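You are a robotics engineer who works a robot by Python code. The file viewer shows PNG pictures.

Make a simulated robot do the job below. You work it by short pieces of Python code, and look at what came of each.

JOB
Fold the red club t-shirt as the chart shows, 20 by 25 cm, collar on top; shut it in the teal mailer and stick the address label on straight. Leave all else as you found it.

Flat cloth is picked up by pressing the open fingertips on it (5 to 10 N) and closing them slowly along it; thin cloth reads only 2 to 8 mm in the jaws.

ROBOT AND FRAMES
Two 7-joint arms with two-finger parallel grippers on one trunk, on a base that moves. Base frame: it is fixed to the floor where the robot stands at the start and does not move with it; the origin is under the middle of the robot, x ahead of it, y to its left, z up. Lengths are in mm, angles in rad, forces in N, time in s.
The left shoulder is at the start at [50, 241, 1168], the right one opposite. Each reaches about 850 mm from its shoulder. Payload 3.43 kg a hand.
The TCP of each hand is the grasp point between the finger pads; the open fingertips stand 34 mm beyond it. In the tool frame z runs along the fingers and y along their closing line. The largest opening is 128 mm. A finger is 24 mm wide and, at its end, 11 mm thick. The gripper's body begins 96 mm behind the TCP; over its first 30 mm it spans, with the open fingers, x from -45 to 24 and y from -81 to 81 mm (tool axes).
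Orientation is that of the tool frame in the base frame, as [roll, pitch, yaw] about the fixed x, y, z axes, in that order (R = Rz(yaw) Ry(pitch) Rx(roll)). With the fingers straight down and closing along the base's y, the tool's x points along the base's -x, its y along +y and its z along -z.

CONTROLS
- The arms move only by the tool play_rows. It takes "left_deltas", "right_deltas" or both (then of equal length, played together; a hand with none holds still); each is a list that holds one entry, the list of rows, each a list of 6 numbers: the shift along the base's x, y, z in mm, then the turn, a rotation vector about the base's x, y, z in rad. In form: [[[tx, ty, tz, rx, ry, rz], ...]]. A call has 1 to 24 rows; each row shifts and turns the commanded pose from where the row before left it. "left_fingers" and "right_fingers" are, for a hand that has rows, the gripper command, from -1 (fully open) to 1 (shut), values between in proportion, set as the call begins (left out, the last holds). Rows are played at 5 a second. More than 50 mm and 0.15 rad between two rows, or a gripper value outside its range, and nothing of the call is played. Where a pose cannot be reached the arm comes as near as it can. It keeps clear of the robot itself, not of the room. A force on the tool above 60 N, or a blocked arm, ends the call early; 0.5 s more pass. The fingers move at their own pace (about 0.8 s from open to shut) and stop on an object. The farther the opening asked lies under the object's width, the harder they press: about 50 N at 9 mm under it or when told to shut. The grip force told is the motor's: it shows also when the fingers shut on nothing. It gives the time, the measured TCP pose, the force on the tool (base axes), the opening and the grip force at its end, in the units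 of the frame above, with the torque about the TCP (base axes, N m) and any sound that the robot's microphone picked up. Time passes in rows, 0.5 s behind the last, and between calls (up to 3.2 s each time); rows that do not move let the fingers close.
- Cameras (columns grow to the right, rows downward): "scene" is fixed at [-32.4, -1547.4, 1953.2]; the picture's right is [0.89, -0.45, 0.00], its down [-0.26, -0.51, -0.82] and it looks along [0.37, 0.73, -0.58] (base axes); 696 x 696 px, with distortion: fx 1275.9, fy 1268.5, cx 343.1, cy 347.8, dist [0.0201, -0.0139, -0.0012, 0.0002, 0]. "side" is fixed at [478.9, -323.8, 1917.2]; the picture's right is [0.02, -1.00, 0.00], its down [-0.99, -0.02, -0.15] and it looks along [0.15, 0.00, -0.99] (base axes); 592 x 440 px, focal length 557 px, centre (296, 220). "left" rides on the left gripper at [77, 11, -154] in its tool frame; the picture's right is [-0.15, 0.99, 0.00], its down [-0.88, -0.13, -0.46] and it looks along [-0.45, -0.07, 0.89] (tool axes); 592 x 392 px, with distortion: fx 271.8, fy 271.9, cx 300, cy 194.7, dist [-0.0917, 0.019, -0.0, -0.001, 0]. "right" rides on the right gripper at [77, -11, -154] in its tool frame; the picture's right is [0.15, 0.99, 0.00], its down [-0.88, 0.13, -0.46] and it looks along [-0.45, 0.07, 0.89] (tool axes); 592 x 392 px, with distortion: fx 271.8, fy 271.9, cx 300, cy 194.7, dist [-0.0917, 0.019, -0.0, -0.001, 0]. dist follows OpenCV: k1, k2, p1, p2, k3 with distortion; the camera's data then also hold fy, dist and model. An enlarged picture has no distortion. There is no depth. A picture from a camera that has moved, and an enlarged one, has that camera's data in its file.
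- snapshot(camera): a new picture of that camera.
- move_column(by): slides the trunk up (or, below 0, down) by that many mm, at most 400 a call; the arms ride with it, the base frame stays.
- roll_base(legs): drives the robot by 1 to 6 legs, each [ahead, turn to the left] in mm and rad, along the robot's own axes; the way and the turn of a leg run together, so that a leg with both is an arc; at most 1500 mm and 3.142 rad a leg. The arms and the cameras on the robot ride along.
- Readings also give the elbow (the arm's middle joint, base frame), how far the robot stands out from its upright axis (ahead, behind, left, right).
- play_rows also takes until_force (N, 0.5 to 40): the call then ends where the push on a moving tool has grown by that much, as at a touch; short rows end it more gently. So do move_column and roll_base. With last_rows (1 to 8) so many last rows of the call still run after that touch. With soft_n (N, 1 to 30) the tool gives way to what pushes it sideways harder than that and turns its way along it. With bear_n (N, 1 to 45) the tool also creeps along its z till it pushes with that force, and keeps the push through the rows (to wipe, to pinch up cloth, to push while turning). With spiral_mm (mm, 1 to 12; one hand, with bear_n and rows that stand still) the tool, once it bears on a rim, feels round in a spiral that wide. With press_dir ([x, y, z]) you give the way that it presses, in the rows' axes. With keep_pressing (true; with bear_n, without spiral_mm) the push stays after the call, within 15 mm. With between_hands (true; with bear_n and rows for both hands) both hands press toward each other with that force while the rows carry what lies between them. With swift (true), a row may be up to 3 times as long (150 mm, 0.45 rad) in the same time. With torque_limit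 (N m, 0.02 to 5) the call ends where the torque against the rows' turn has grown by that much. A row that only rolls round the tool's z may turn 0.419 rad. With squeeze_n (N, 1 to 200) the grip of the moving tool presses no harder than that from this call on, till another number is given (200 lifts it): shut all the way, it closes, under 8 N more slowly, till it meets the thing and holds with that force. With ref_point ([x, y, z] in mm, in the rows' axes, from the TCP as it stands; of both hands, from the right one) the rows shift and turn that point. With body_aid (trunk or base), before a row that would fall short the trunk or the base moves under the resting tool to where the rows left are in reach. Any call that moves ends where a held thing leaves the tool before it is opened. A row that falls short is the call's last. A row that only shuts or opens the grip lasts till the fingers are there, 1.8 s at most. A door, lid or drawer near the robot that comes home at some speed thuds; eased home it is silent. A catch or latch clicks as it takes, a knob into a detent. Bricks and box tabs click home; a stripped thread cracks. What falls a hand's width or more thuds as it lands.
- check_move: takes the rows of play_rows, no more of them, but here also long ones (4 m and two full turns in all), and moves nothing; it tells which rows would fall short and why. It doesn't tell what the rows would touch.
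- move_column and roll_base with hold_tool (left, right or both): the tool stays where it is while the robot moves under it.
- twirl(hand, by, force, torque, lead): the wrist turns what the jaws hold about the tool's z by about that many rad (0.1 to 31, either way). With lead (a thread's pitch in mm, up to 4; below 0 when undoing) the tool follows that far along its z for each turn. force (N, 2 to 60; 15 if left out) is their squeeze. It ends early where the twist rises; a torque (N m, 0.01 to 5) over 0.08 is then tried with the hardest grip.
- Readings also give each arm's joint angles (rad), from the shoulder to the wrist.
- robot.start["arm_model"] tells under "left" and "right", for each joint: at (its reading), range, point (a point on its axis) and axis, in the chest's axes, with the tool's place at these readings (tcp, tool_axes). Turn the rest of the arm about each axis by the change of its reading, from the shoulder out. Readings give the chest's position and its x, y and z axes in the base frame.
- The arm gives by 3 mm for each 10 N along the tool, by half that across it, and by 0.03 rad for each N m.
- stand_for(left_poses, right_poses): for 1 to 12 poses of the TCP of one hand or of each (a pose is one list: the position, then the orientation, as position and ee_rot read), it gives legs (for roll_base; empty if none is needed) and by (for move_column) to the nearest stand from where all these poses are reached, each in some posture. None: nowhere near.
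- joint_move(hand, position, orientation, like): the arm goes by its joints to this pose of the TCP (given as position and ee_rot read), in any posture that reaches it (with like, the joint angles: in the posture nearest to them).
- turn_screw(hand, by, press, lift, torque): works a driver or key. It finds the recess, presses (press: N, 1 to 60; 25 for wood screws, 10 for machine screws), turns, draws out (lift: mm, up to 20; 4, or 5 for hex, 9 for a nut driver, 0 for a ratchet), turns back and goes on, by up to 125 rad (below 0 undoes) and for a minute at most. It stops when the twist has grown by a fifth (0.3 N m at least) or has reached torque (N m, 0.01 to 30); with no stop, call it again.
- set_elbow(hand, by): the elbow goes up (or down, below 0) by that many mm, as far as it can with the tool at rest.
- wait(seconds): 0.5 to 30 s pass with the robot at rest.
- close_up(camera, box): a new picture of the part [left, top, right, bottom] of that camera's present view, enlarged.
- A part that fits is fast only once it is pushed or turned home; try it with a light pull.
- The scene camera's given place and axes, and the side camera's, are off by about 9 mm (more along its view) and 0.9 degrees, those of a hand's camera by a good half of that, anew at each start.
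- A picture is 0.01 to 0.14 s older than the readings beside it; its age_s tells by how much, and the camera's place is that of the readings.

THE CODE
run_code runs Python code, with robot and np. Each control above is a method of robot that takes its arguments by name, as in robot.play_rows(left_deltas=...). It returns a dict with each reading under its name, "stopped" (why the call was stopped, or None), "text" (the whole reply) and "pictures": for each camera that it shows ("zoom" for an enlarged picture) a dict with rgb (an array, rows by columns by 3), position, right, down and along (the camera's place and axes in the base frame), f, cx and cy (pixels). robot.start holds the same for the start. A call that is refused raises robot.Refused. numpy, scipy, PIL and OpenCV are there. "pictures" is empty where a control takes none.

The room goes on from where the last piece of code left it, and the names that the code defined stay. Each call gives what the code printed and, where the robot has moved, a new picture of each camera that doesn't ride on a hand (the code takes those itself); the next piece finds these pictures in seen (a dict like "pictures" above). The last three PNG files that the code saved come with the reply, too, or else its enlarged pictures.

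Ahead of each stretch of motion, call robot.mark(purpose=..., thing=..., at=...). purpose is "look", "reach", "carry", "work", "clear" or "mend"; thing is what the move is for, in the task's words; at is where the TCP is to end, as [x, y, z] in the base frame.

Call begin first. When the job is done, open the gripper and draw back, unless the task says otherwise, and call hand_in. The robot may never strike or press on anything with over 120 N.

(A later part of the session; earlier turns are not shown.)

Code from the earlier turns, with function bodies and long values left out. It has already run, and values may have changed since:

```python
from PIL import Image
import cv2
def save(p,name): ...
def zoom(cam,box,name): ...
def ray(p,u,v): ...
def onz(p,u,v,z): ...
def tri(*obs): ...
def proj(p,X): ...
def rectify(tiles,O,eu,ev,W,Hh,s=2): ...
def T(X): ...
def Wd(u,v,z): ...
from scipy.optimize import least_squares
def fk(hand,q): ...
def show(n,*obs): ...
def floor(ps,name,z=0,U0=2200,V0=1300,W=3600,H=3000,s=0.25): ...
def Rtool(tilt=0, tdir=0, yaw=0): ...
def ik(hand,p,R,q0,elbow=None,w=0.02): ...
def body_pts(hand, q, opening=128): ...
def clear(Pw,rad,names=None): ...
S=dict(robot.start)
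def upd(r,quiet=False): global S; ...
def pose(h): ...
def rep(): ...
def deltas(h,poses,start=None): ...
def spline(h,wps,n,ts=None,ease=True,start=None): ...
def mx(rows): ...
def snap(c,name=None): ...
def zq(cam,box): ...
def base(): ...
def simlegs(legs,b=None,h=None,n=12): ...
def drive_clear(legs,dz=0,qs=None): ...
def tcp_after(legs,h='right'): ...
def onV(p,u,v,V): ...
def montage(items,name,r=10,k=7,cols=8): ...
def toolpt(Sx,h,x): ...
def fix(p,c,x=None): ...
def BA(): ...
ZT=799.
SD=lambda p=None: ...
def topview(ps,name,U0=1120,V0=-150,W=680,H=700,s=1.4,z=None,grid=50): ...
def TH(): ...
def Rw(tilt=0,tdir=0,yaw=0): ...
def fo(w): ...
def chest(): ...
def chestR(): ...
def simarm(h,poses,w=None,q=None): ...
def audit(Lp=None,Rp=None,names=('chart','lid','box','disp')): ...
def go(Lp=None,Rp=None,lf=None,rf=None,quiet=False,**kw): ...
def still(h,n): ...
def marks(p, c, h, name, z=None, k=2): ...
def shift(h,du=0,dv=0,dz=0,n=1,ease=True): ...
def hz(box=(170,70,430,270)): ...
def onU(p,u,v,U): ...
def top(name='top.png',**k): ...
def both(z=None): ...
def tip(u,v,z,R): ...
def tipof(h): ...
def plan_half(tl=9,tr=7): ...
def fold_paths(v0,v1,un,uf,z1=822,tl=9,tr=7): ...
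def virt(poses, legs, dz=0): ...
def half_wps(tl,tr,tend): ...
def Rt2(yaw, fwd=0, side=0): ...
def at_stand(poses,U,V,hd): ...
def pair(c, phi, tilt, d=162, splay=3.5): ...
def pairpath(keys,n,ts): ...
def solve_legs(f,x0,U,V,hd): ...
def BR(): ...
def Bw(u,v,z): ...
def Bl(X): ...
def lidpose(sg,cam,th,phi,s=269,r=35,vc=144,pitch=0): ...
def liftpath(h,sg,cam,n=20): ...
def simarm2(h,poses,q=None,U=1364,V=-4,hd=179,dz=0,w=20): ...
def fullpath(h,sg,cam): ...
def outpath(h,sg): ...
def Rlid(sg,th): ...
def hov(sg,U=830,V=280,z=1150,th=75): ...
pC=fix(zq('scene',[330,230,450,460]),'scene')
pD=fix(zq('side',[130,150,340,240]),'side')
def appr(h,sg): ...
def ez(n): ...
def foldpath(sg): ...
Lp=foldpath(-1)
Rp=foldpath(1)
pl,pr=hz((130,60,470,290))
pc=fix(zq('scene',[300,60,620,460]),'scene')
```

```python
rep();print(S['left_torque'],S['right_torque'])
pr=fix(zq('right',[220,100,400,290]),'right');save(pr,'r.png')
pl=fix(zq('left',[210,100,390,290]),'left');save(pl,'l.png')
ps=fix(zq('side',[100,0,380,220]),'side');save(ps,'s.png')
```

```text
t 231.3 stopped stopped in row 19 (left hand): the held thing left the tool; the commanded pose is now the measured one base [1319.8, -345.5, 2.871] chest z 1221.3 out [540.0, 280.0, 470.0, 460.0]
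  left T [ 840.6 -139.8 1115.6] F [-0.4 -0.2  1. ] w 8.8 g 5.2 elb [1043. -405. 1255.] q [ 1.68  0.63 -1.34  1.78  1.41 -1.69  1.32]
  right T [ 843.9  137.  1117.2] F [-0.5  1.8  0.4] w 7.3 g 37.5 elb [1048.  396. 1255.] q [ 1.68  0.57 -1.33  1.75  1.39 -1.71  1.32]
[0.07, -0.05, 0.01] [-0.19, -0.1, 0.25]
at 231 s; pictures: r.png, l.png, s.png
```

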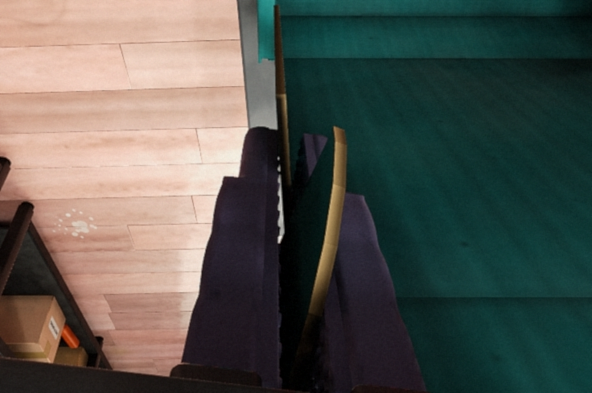

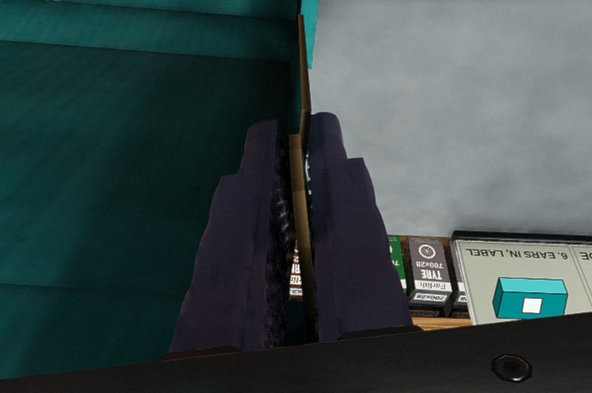

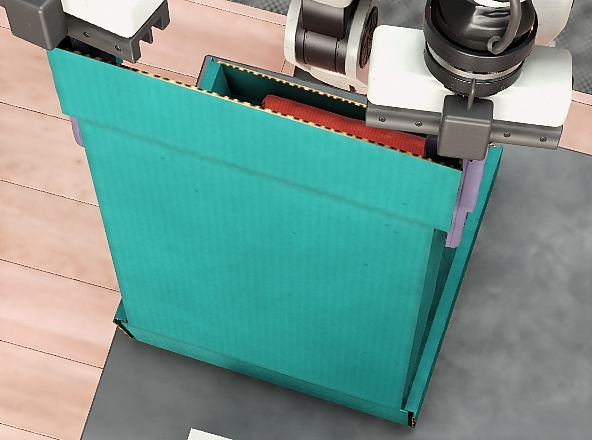

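```python
def ontool(p,h,u,v,z):
    P,R=pose(h);o,r=ray(p,u,v);o=R.T@(o-P);r=R.T@r;return (o+r*(z-o[2])/r[2]).round(1)
for z in (-10,-17,-25):
    print(z,'R ear tip',ontool(pr,'right',339,128,z),'L ear tip',ontool(pl,'left',295,135,z))
print('R wing tip',ontool(pr,'right',283,95,6),'L wing tip',ontool(pl,'left',307,112,6))
print('R inner finger tip',ontool(pr,'right',305,135,34),'outer',ontool(pr,'right',278,130,34))
pc=fix(zq('scene',[350,250,610,460]),'scene'); save(pc,'sc.png')
pc2=fix(zq('scene',[410,60,570,290]),'scene'); save(pc2,'sc2.png')
pr2=fix(zq('right',[270,140,370,280]),'right');
im=np.clip((np.asarray(pr2['rgb'])/255.)**0.55*255,0,255).astype('uint8');Image.fromarray(im).save('r2.png')
```

```text
-10 R ear tip [ 30.7  10.2 -10. ] L ear tip [ 19.8   1.5 -10. ]
-17 R ear tip [ 33.1   9.  -17. ] L ear tip [ 22.4   1.9 -17. ]
-25 R ear tip [ 35.9   7.6 -25. ] L ear tip [ 25.4   2.4 -25. ]
R wing tip [32.6 -5.3  6. ] L wing tip [20.6  5.3  6. ]
R inner finger tip [11.2  6.3 34. ] outer [11.5 -3.5 34. ]
at 231 s; pictures: sc.png, sc2.png, r2.png
```

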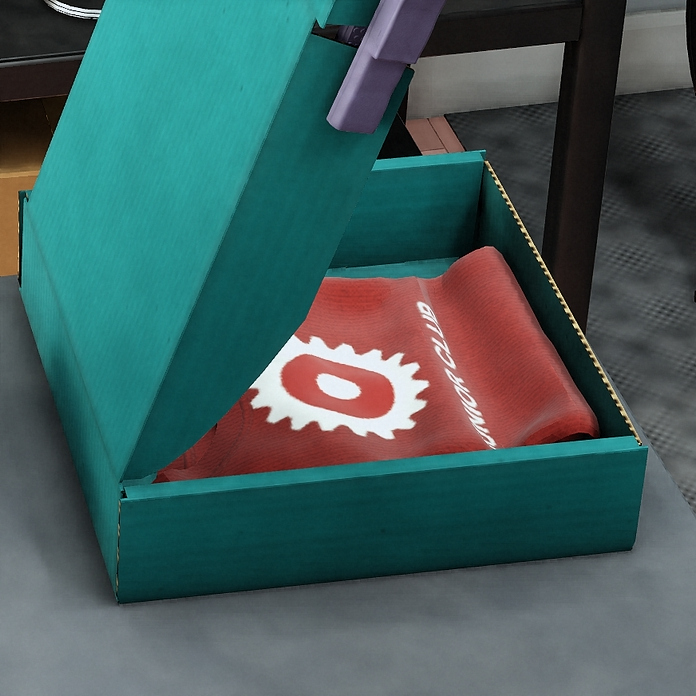

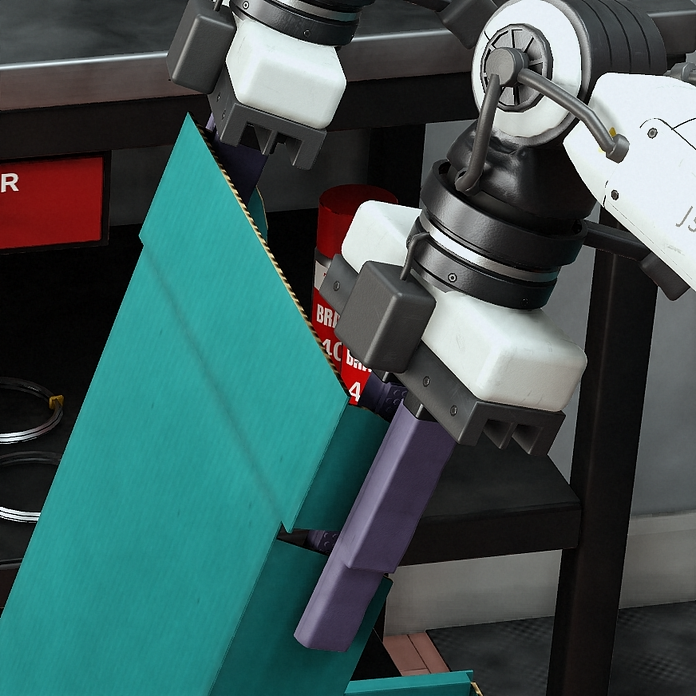

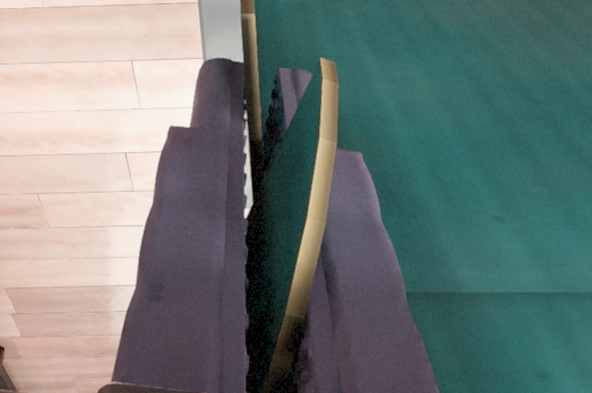

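```python
show('front L top',(pc,647,446),(ps,501,147))
show('front R top',(pc,484,151),(ps,206,56))
show('rear L top',(pc,120,499),(ps,416,425))
show('rear R top',(pc,21,192),(ps,113,320))
print('rear L bot',T(onz(pc,118,602,ZT)),'front L bot',T(onz(pc,634,550,ZT)),'rear R bot',T(onz(pc,21,314,ZT)))
print('before: rear L bot',T(onz(pC,339,671,ZT)),'rear R bot',T(onz(pC,210,314,ZT)))
show('flap L top',(pc2,348,399),(ps,461,171))
show('flap L root',(pc2,283,525),(ps,447,231))
show('flap R root',(pc2,140,237),(ps,63,114))
for h,(x,y) in (('left',(20.6,5.3)),('right',(32.6,-5.3))):
    P,R=pose(h);print(h,'wing tip',T(P+R@[x,y,6]))
for h,(x,y) in (('left',(22.4,1.9)),('right',(33.1,9))):
    P,R=pose(h);print(h,'ear tip',T(P+R@[x,y,-17]))
```

```text
front L top [1006.07 -163.34  870.44] [1.0, 1.0]
front R top [1024.97  147.18  865.38] [0.1, 0.1]
rear L top [ 717.16 -153.94  874.9 ] [3.1, 3.1]
rear R top [739.11 155.92 869.08] [0.2, 0.2]
rear L bot [ 723.29 -145.38  799.  ] front L bot [1008.65 -161.87  799.  ] rear R bot [733.71 130.72 799.  ]
before: rear L bot [ 712.05 -148.61  799.  ] rear R bot [717.52 159.74 799.  ]
flap L top [ 836.17 -151.27 1203.38] [0.0, 0.0]
flap L root [ 812.62 -149.29 1145.08] [0.7, 0.7]
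flap R root [ 829.62  146.76 1140.49] [0.3, 0.3]
left wing tip [ 858.48 -141.29 1102.73]
right wing tip [ 872.93  135.79 1100.4 ]
left ear tip [ 867.41 -137.93 1124.  ]
right ear tip [ 878.47  121.49 1122.72]
at 231 s; pictures: none, as the robot has not moved
```

```python
def drawbox(p,name,th=None,k=1,flap=0,crop=None):
    im=np.ascontiguousarray(np.asarray(p['rgb']).copy())
    if k!=1: im=cv2.resize(im,None,fx=k,fy=k,interpolation=cv2.INTER_CUBIC)
    def ln(pts,col,closed=False):
        Q=np.array([Bw(*q) for q in pts]);cv2.polylines(im,[np.round((proj(p,Q)+.5)*k*8-4).astype('int32')],closed,col,1,cv2.LINE_AA,3)
    ln([(-1,-152.7,-4),(286,-152.7,-4),(286,152.7,-4),(-1,152.7,-4)],(255,255,0),True)
    ln([(-1,-152.7,-4),(-1,-152.7,-76),(286,-152.7,-76),(286,-152.7,-4)],(255,255,0))
    if th is not None:
        c,s=np.cos(np.radians(th)),np.sin(np.radians(th));L=284
        ln([(0,-140,0),(L*c,-140,L*s),(L*c,140,L*s),(0,140,0)],(255,0,255))
        c2,s2=np.cos(np.radians(th-flap)),np.sin(np.radians(th-flap))
        ln([(L*c,-150,L*s),(L*c+68*c2,-150,L*s+68*s2),(L*c+68*c2,150,L*s+68*s2),(L*c,150,L*s)],(255,0,255),True)
    Image.fromarray(im).save(name);return im
for n,(u,v) in dict(fl=(501,147),fr=(206,56),rl=(416,425),rr=(113,320)).items(): print(n,T(onz(ps,u,v,871)))
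BX=dict(H=np.array([731,4.5,875.]),yaw=-3.1)
drawbox(ps,'s.png',71.4,k=2);drawbox(pc,'sc.png',71.4);
```

```text
fl [1004.74 -163.23  871.  ]
fr [1022.29  145.36  871.  ]
rl [ 714.72 -153.34  871.  ]
rr [738.95 155.26 871.  ]
at 231 s; pictures: s.png, sc.png
```

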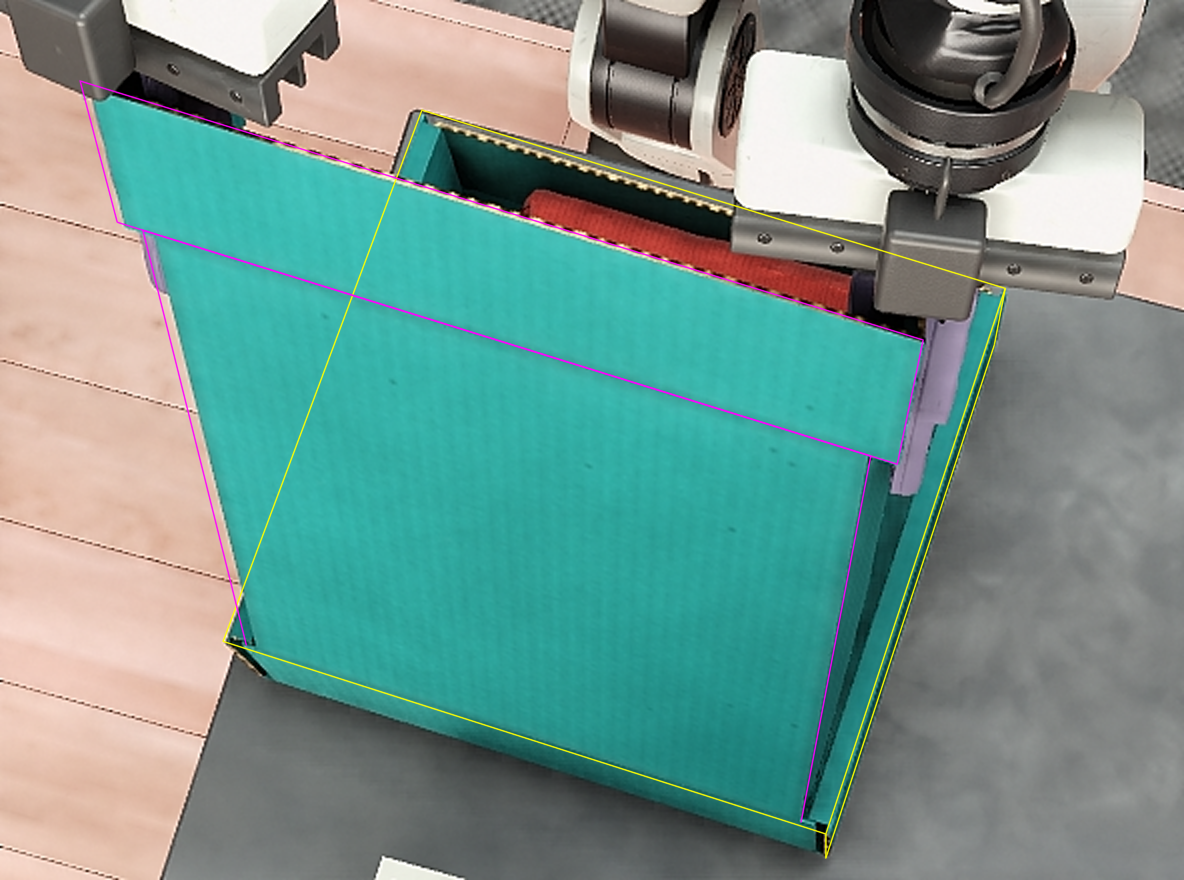

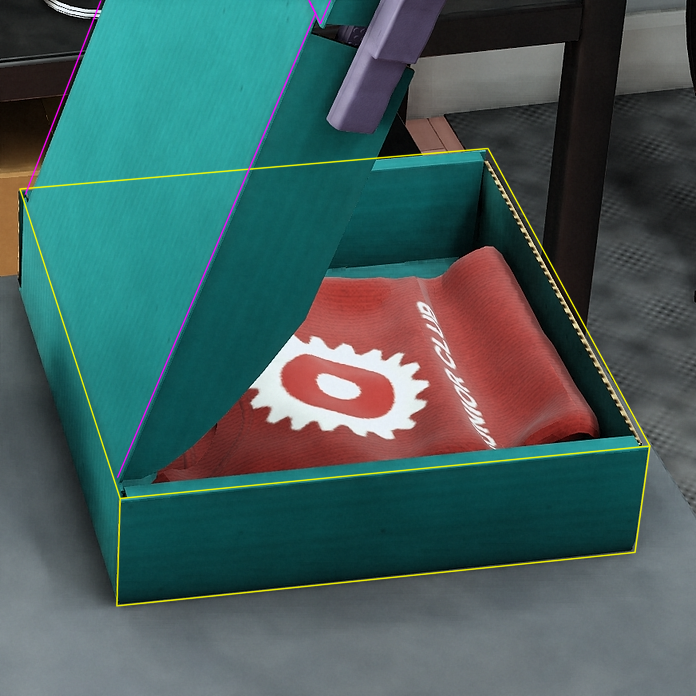

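```python
BX=dict(H=np.array([731,3.5,875.]),yaw=-3.1)
def wingp(sg,th,phi=108,vo=132,w=16,n=37,s=270,pitch=0):
    f=np.radians(phi);r=n/np.sin(f);v=vo-(w/2+1)*np.sin(f)
    return lidpose(sg,1,th,phi,s=s,r=r,vc=v-r*np.cos(f),pitch=pitch)
for h,sg in (('left',-1),('right',1)):
    print(Bl(pose(h)[0]),Bl(wingp(sg,71.4)[0]))
def p1(h,sg):
    P=still(h,1)+spline(h,[wingp(sg,71)],5)
    return P+[wingp(sg,71-19*s) for s in ez(7)]
Lp=p1('left',-1);Rp=p1('right',1)
audit(Lp,Rp,('chart',))
robot.mark(purpose='work',thing='wings and lid of the teal mailer',at=Lp[-1][0].round().tolist())
go(Lp,Rp,lf=fo(16),rf=fo(16))
pl,pr=hz((170,30,430,270))
pc=fix(zq('scene',[340,120,640,460]),'scene'); drawbox(pc,'sc.png',52)
ps=fix(zq('side',[100,0,380,220]),'side');drawbox(ps,'s.png',52,k=2);
```

```text
[ 117.2 -137.2  240.6] [ 121.2 -123.4  244.1]
[105.5 139.4 242.2] [121.2 123.4 244.1]
left err 0.0 {'chart': 404} qend [ 1.56  0.76 -1.44  2.38  0.99 -1.65  1.84] step (np.float64(15.8), np.float64(0.058))
right err 0.0 {'chart': 555} qend [ 1.58  0.61 -1.46  2.35  1.   -1.76  2.  ] step (np.float64(15.8), np.float64(0.058))
arm-arm 78
every row is in reach
t 234.7 stopped None base [1319.8, -345.5, 2.871] chest z 1221.4 out [470.0, 280.0, 500.0, 460.0]
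  left T [ 918.8 -131.  1065.4] F [ 0.7 -4.7  2.2] w 16.3 g 1.6 elb [1063. -437. 1221.] q [ 1.56  0.76 -1.43  2.38  0.99 -1.66  1.84]
  right T [ 931.9  117.8 1065.4] F [0.6 3.8 3.5] w 16.8 g 2.1 elb [1053.  407. 1225.] q [ 1.58  0.61 -1.46  2.35  0.99 -1.77  2.  ]
["left joints allow a turn about the tool's z of: [5.236, -1.396]", "right joints allow a turn about the tool's z of: [1.222, -5.585]"]
at 235 s; pictures: scene, side, hands.png, sc.png, s.png
```

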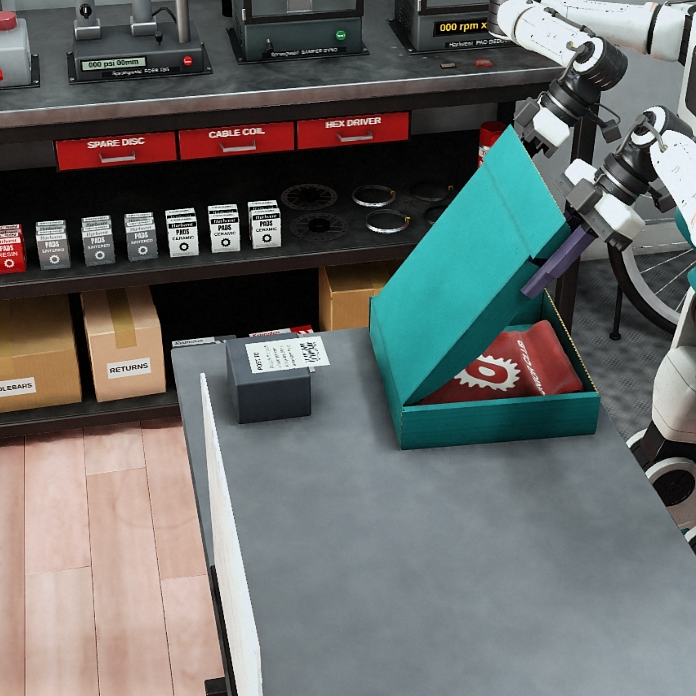

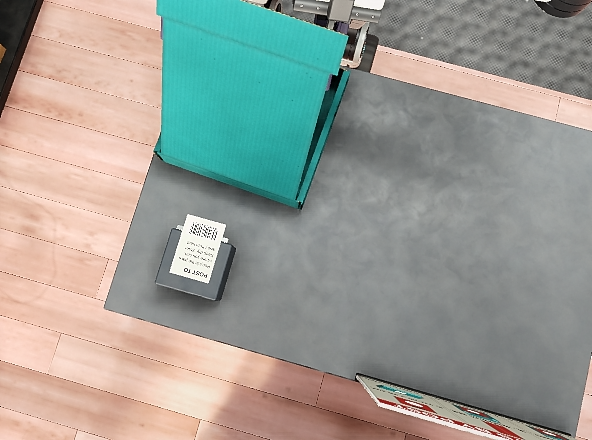

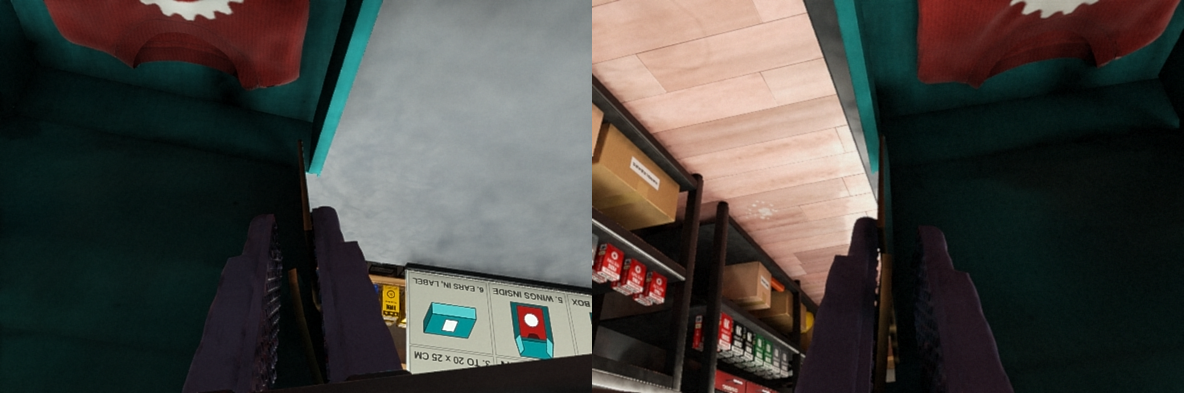

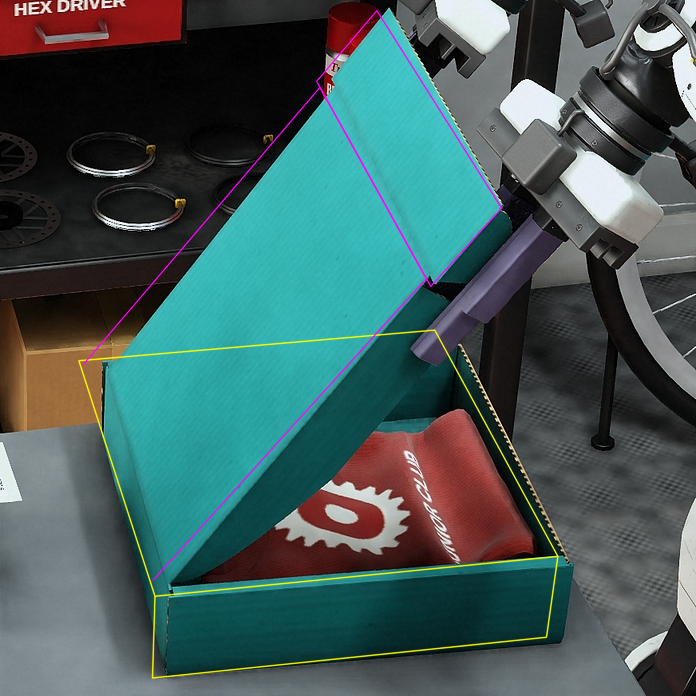

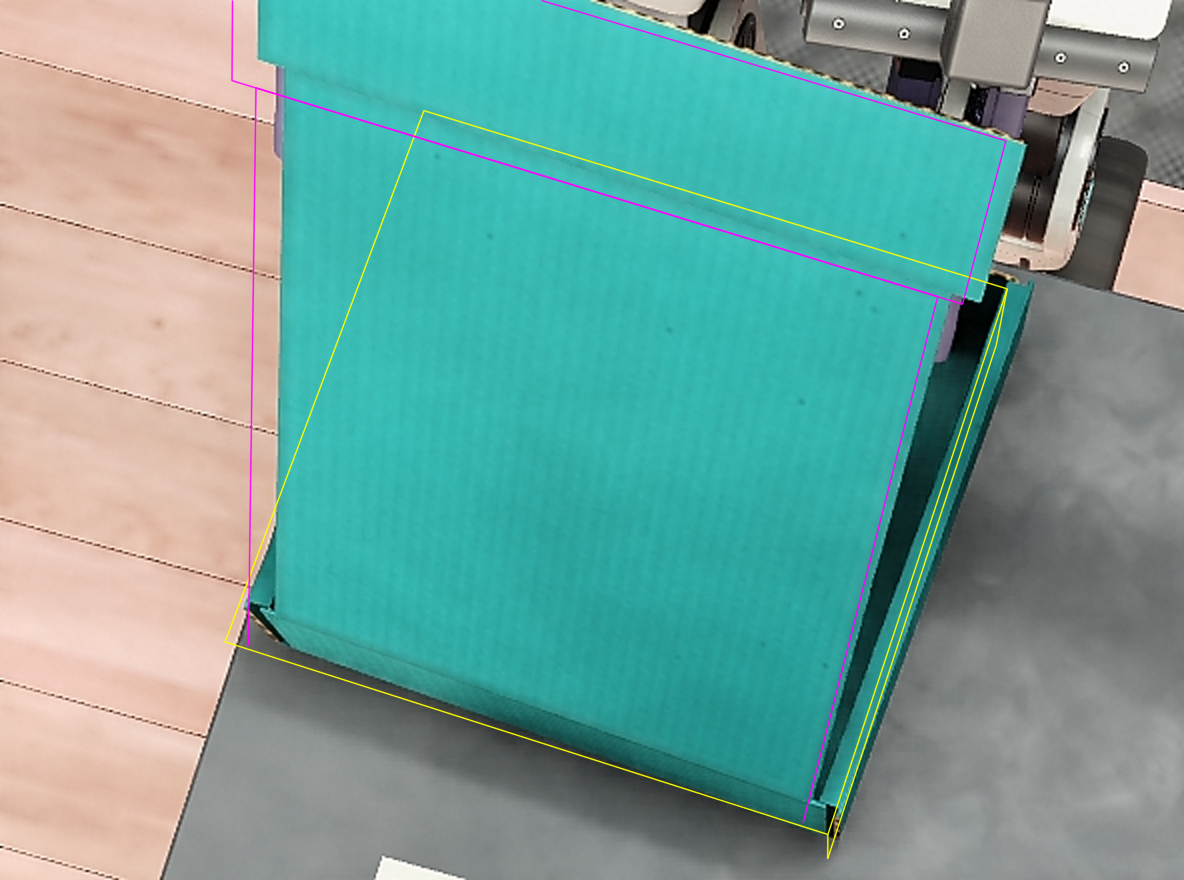

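```python
def bright(p,g=0.55): return np.clip((np.asarray(p['rgb'])/255.)**g*255,0,255).astype('uint8')
def fitbox(obs,x0):
    # obs: (picture,u,v,fn(th,flap)->box point); x=(U,V,yaw,th,flap)
    def res(x):
        BX['H']=np.array([x[0],x[1],875.]);BX['yaw']=x[2];o=[]
        for p,u,v,f in obs:
            X=Bw(*(f(x[3],x[4]) if callable(f) else f));d=np.linalg.norm(X-p['position'])/p['f']
            o+=list((proj(p,X)-[u,v])*d)
        return np.r_[o,1e-3*(x-np.array(x0))]
    s=least_squares(res,x0);r=res(s.x);print('U,V,yaw,th,flap',s.x.round(1),'res',r[:-5].round(1));return s.x
cs=lambda t:(np.cos(np.radians(t)),np.sin(np.radians(t)))
root=lambda v:(lambda th,fl:(284*cs(th)[0],v,284*cs(th)[1]))
ftop=lambda v:(lambda th,fl:(284*cs(th)[0]+68*cs(th-fl)[0],v,284*cs(th)[1]+68*cs(th-fl)[1]))
x=fitbox([(pc,169,596,(-1,-152,-4)),(pc,167,675,(-1,-152,-76)),(pc,573,565,(286,-152,-4)),(pc,562,643,(286,-152,-76)),
 (ps,516,143,(286,-152,-4)),(ps,124,302,(-1,152,-4)),(ps,130,29,root(149)),(ps,490,150,root(-149)),(pc,435,285,root(-149)),(pc,505,207,ftop(-149)),(pc,389,9,ftop(149)),(ps,512,71,ftop(-149))],[745,0,-4,54,0])
for h in ('left','right'):
    b=Bl(pose(h)[0]);c,s=cs(x[3]);print(h,'s',round(b[0]*c+b[2]*s),'n',round(b[0]*s-b[2]*c),'v',b[1])
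pr=fix(zq('right',[210,110,390,290]),'right');pl=fix(zq('left',[210,110,390,290]),'left')
Image.fromarray(np.hstack([bright(pl),bright(pr)])).save('hands.png')
print(S['left_torque'],S['right_torque'])
```

```text
U,V,yaw,th,flap [743.8  -0.2  -4.9  53.8  -0.5] res [-1.5  0.3 -2.1  2.3  0.4 -0.5 -0.1  1.8  0.5 -3.1 -1.9  2.5 -0.4 -1.   0.5  0.4  0.2 -0.6 -0.6 -1.7  2.1 -2.   1.5 -0.6]
left s 263 n 38 v -115.3
right s 258 n 31 v 133.7
[0.13, -0.21, -0.18] [0.2, -0.33, 0.04]
at 235 s; pictures: hands.png
```

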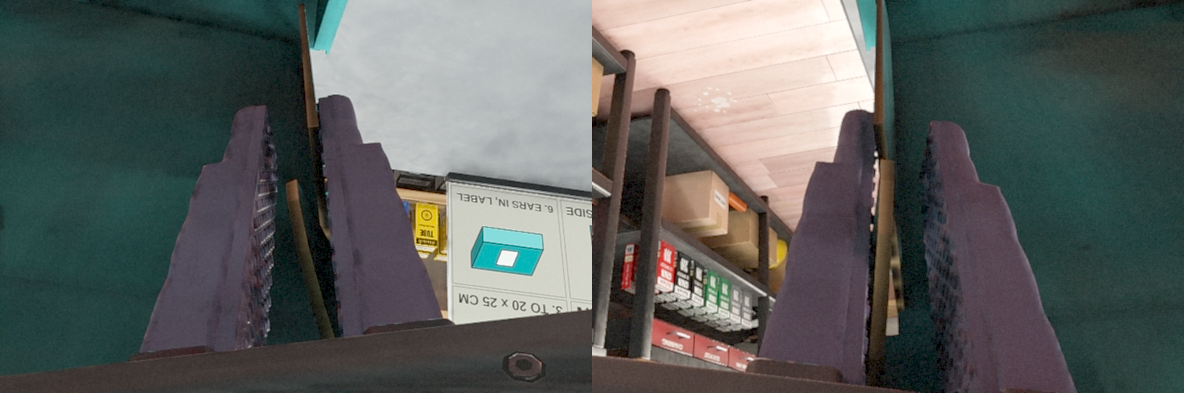

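```python
def lidc(X,th):
    b=Bl(X);c,s=cs(th);return np.array([b[0]*c+b[2]*s,b[1],b[0]*s-b[2]*c]).round(1)
def on_s(p,u,v,th,s0):
    o,r=ray(p,u,v);c,s=cs(th);a=BR()@np.array([c,0,s]);t=(s0-(o-Bw(0,0,0))@a)/(r@a);return lidc(o+t*r,th)
th=53.8
for n,p,u,v,s0,vc in (('L wing',pl,313,127,264,139),('R wing',pr,288,128,264,139),('L ear',pl,293,183,287,149),('R ear',pr,295,161,287,149)):
    q=on_s(p,u,v,th,s0);print(n,q,'angle',round(90+np.degrees(np.arctan2(vc-abs(q[1]),q[2])),1),'len',round(np.hypot(vc-abs(q[1]),q[2]),1))
hl=snap('left');hr=snap('right')
a=drawbox(fix(hl,'left'),'l.png',th,k=2);b=drawbox(fix(hr,'right'),'r.png',th,k=2)
for nm,im in (('l.png',a),('r.png',b)):Image.fromarray(np.clip((im/255.)**.6*255,0,255).astype('uint8')).save(nm)
```

```text
L wing [ 264.  -115.9   52.2] angle 113.9 len 57.1
R wing [264.  135.4  54.3] angle 93.8 len 54.4
L ear [ 287.  -111.1   45.7] angle 129.7 len 59.4
R ear [287.  133.5  55.9] angle 105.5 len 58.0
at 235 s; pictures: l.png, r.png
```

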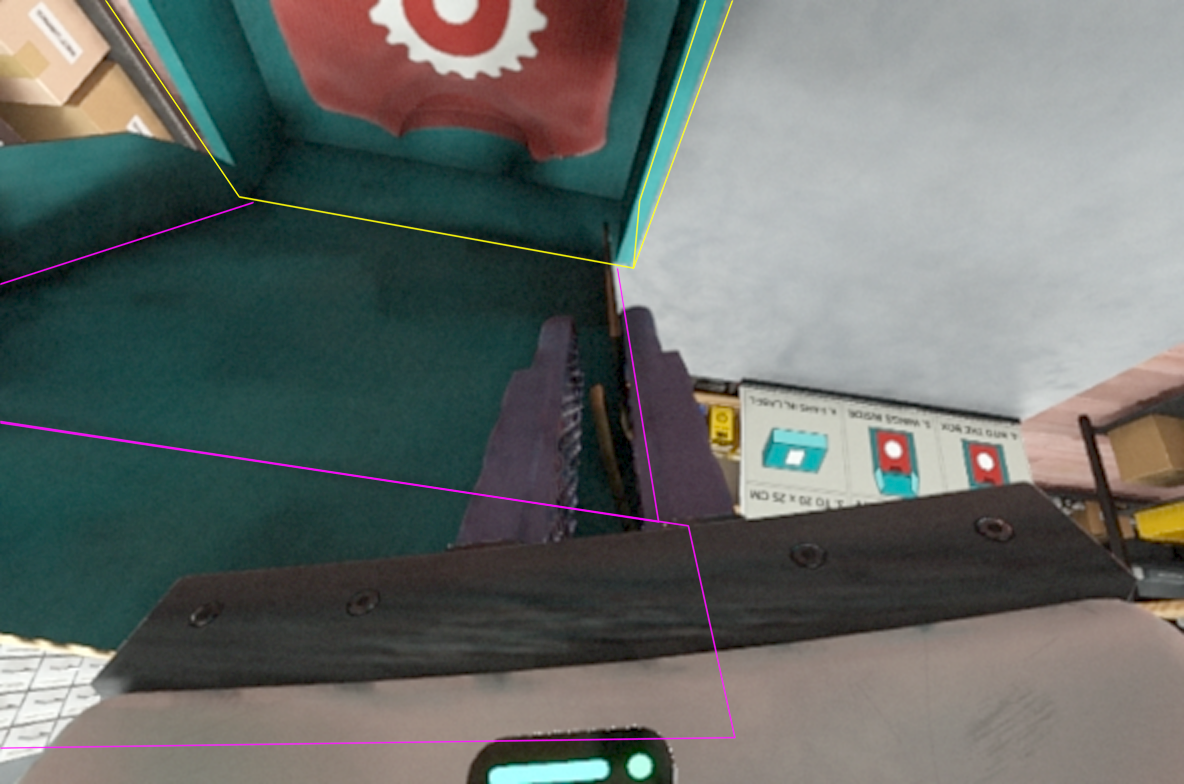

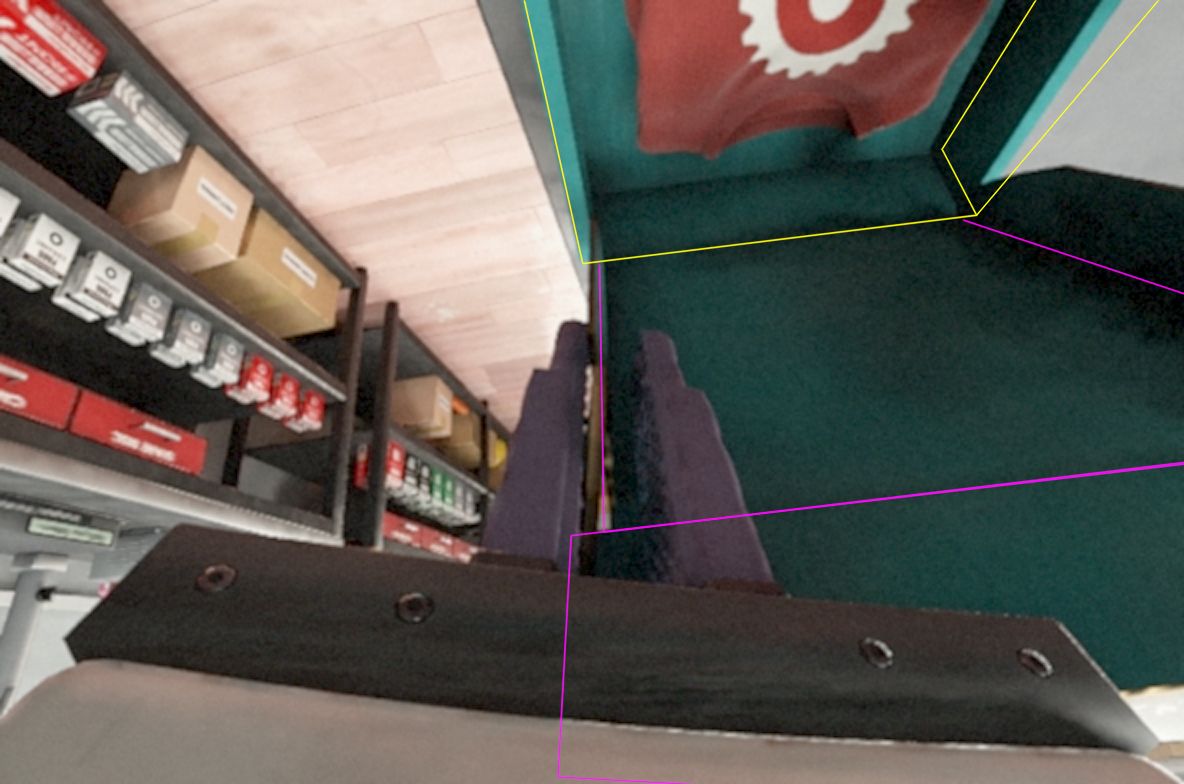

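```python
def p2(h,sg,th0=53.8):
    P=spline(h,[wingp(sg,th0-4,vo=(131 if sg>0 else 128),s=266,n=35)],3,ease=False)
    return P+[wingp(sg,th0-4-(th0-4-15)*s,vo=(131 if sg>0 else 128),s=266,n=35) for s in ez(10)]
for back in (140,180):
    legs=[[-back,0]]
    Lp=virt(p2('left',-1)+[lidpose(-1,1,1,90,s=345,vc=149)],legs);Rp=virt(p2('right',1)+[lidpose(1,1,1,90,s=345,vc=149)],legs)
    L0=virt([pose('left')],legs);R0=virt([pose('right')],legs)
    audit(L0+Lp,R0+Rp,('chart',))
robot.mark(purpose='work',thing='lid of the teal mailer',at=pose('right')[0].round().tolist())
r=robot.roll_base(legs=[[-170,0]],hold_tool='both');upd(r)
pc=fix(zq('scene',[340,120,640,460]),'scene'); drawbox(pc,'sc.png',53.8);
```

```text
left err 0.0 {'chart': 349} qend [ 0.76  0.72 -2.09  1.86 -1.06 -1.62  2.18] step (np.float64(140.0), np.float64(0.397))
right err 0.0 {'chart': 523} qend [ 0.83  0.35 -2.24  1.79 -0.77 -1.99  2.15] step (np.float64(140.0), np.float64(0.397))
arm-arm 73
every row is in reach
left err 0.0 {'chart': 316} qend [ 0.77  0.72 -1.99  1.79 -1.03 -1.5   2.19] step (np.float64(180.0), np.float64(0.397))
right err 0.0 {'chart': 497} qend [ 0.95  0.31 -2.29  1.73 -0.63 -1.94  2.25] step (np.float64(180.0), np.float64(0.397))
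arm-arm 73
every row is in reach
t 238.7 stopped None base [1481.2, -386.5, 2.87] chest z 1218.8 out [640.0, 280.0, 460.0, 440.0]
  left T [ 917.4 -132.1 1066.1] F [ 0.2 -2.1  1.6] w 16.1 g 1.5 elb [1206. -401. 1221.] q [ 1.57  0.6  -1.47  1.72  1.   -1.37  1.44]
  right T [ 929.9  116.7 1065.5] F [1.6 2.3 0.8] w 16.6 g 0.9 elb [1206.  379. 1225.] q [ 1.59  0.52 -1.49  1.72  0.97 -1.44  1.57]
at 239 s; pictures: scene, side, sc.png
```

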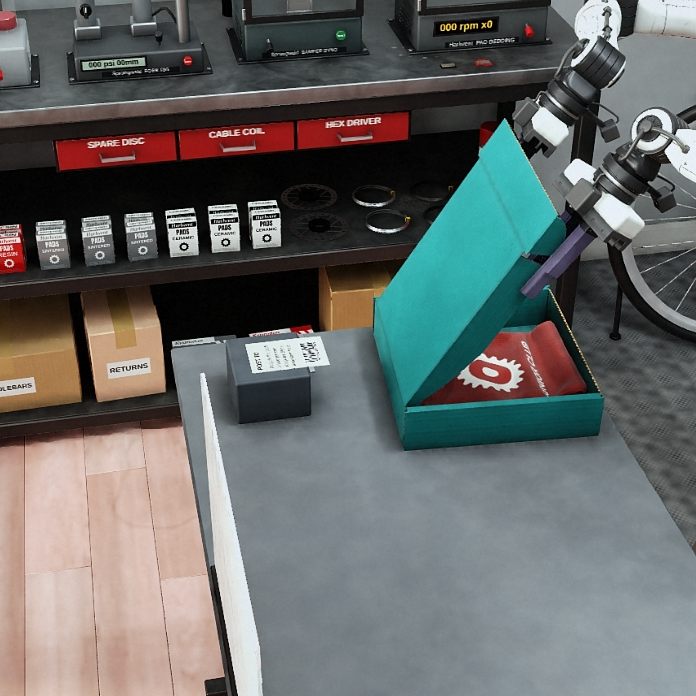

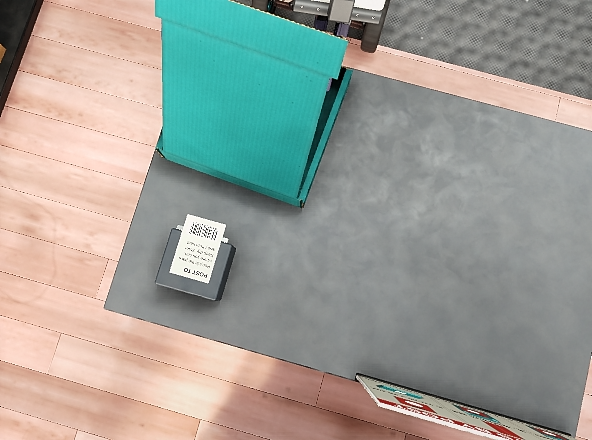

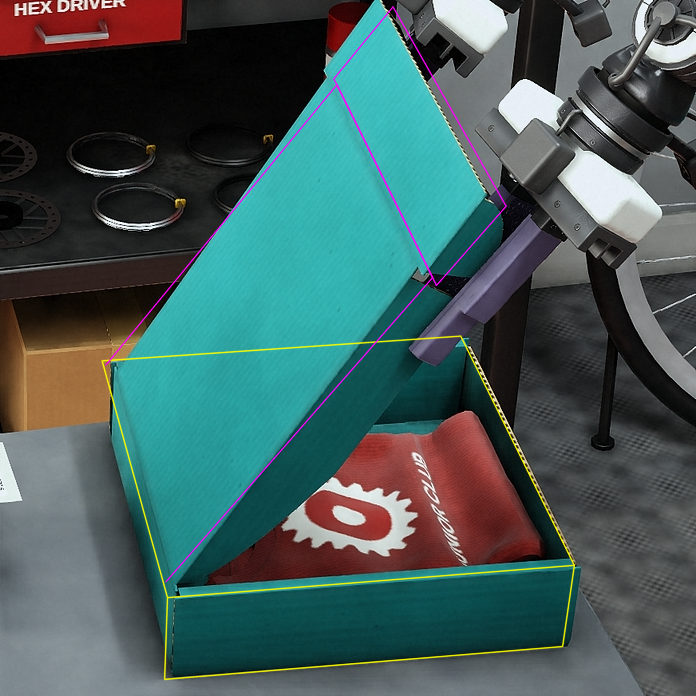

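```python
ps=fix(zq('side',[100,0,380,220]),'side');save(ps,'s.png')
pr=fix(zq('right',[210,110,390,290]),'right');pl=fix(zq('left',[210,110,390,290]),'left')
Image.fromarray(np.hstack([bright(pl),bright(pr)])).save('hands.png')
pc2=fix(zq('scene',[470,120,640,320]),'scene'); save(pc2,'sc2.png')
print(S['left_torque'],S['right_torque'])
```

```text
[-0.03, 0.0, 0.07] [0.38, -0.01, 0.04]
at 239 s; pictures: s.png, hands.png, sc2.png
```

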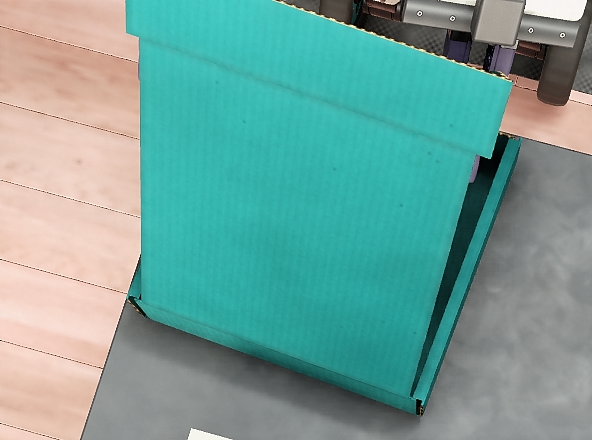

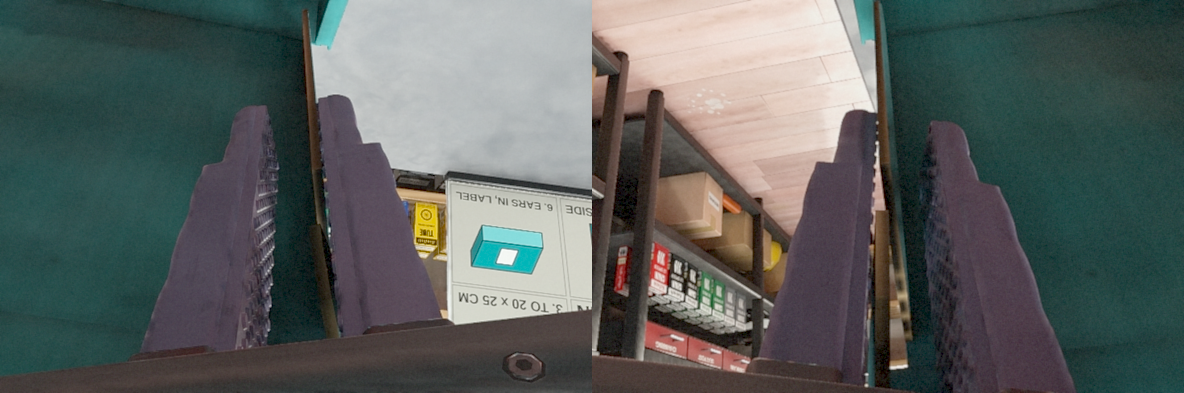

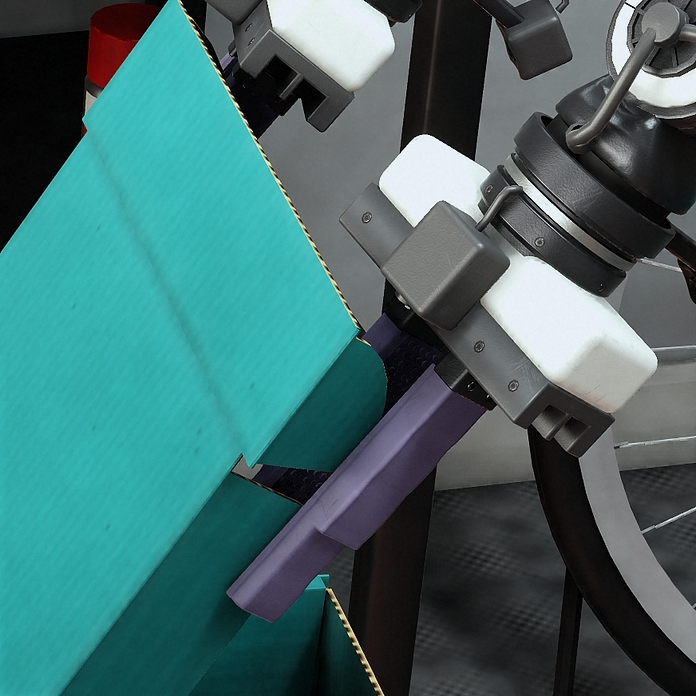

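```python
x=fitbox([(pc,176,597,(-1,-152,-4)),(pc,173,676,(-1,-152,-76)),(pc,580,567,(286,-152,-4)),(pc,570,644,(286,-152,-76)),
 (ps,521,140,(286,-152,-4)),(ps,128,298,(-1,152,-4)),(ps,126,34,root(149)),(ps,491,158,root(-149)),(pc2,249,466,root(-149)),(pc2,360,331,ftop(-149)),(pc2,84,124,root(149)),(ps,512,82,ftop(-149))],[745,0,-4,54,0])
th=x[3]
for h in ('left','right'): print(h,lidc(pose(h)[0],th),lidc(pose(h)[0]+34*pose(h)[1][:,2],th))
for n,p,u,v,s0,vc in (('L wing',pl,316,172,264,139),('R wing',pr,290,178,264,139),('L ear',pl,315,225,287,149),('R ear',pr,290,212,287,149)):
    q=on_s(p,u,v,th,s0);print(n,q,'angle',round(90+np.degrees(np.arctan2(vc-abs(q[1]),q[2])),1),'len',round(np.hypot(vc-abs(q[1]),q[2]),1))
print([T(Bw(286,v,-76)).round() for v in (-152,152)])
```

```text
U,V,yaw,th,flap [748.6  -2.7  -5.3  57.2  -0.6] res [-1.9  0.6 -1.9  2.5  0.7  0.1 -0.7  3.1  0.5 -2.6 -1.7  1.6  0.2 -1.8 -0.1  0.1  0.7  0.2 -0.1 -2.1 -0.3 -2.8  1.2 -1.4]
left [ 258.1 -113.4   47.9] [ 224.3 -114.4   44.9]
right [251.9 135.6  39.5] [218.  134.8  36.3]
L wing [ 264.  -117.2   52. ] angle 112.7 len 56.4
R wing [264.  138.5  52.9] angle 90.5 len 52.9
L ear [ 286.9 -116.3   50.1] angle 123.1 len 59.8
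R ear [287.  138.2  58.1] angle 100.5 len 59.1
[array([1019., -180.,  799.]), array([1047.,  122.,  799.])]
at 239 s; pictures: none, as the robot has not moved
```

```python
Lp=still('left',3)+[(pose('left')[0]+BR()@np.array([0,-11*s,0]),pose('left')[1]) for s in (.3,.7,1)]+[(pose('left')[0]+BR()@np.array([0,-11,0]),pose('left')[1])]
Rp=still('right',3)+[(pose('right')[0]+BR()@np.array([0,-4*s,0]),pose('right')[1]) for s in (.3,.7,1)]+[(pose('right')[0]+BR()@np.array([0,-4,0]),pose('right')[1])]
robot.mark(purpose='work',thing='wings and lid of the teal mailer',at=Rp[-1][0].round().tolist())
go(Lp,Rp,lf=1,rf=1,squeeze_n=10)
ps=fix(zq('side',[100,0,380,220]),'side');drawbox(ps,'s.png',57.2,k=2)
pr=fix(zq('right',[210,110,390,290]),'right');pl=fix(zq('left',[210,110,390,290]),'left')
Image.fromarray(np.hstack([bright(pl),bright(pr)])).save('hands.png')
pc=fix(zq('scene',[340,120,640,460]),'scene'); drawbox(pc,'sc.png',57.2);
```

```text
t 241.2 stopped None base [1481.2, -386.5, 2.87] chest z 1218.8 out [640.0, 280.0, 470.0, 430.0]
  left T [ 916.8 -142.1 1065.8] F [2.7 3.3 0.3] w 4.6 g 12.2 elb [1209. -407. 1221.] q [ 1.57  0.63 -1.46  1.73  1.   -1.37  1.41]
  right T [ 929.3  112.3 1065.8] F [-0.7 -2.9  0.7] w 5.8 g 13.8 elb [1202.  372. 1226.] q [ 1.59  0.5  -1.49  1.71  0.97 -1.45  1.56]
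["left joints allow a turn about the tool's z of: [4.538, -2.618]", "right joints allow a turn about the tool's z of: [2.443, -4.712]"]
at 241 s; pictures: scene, side, s.png, hands.png, sc.png
```

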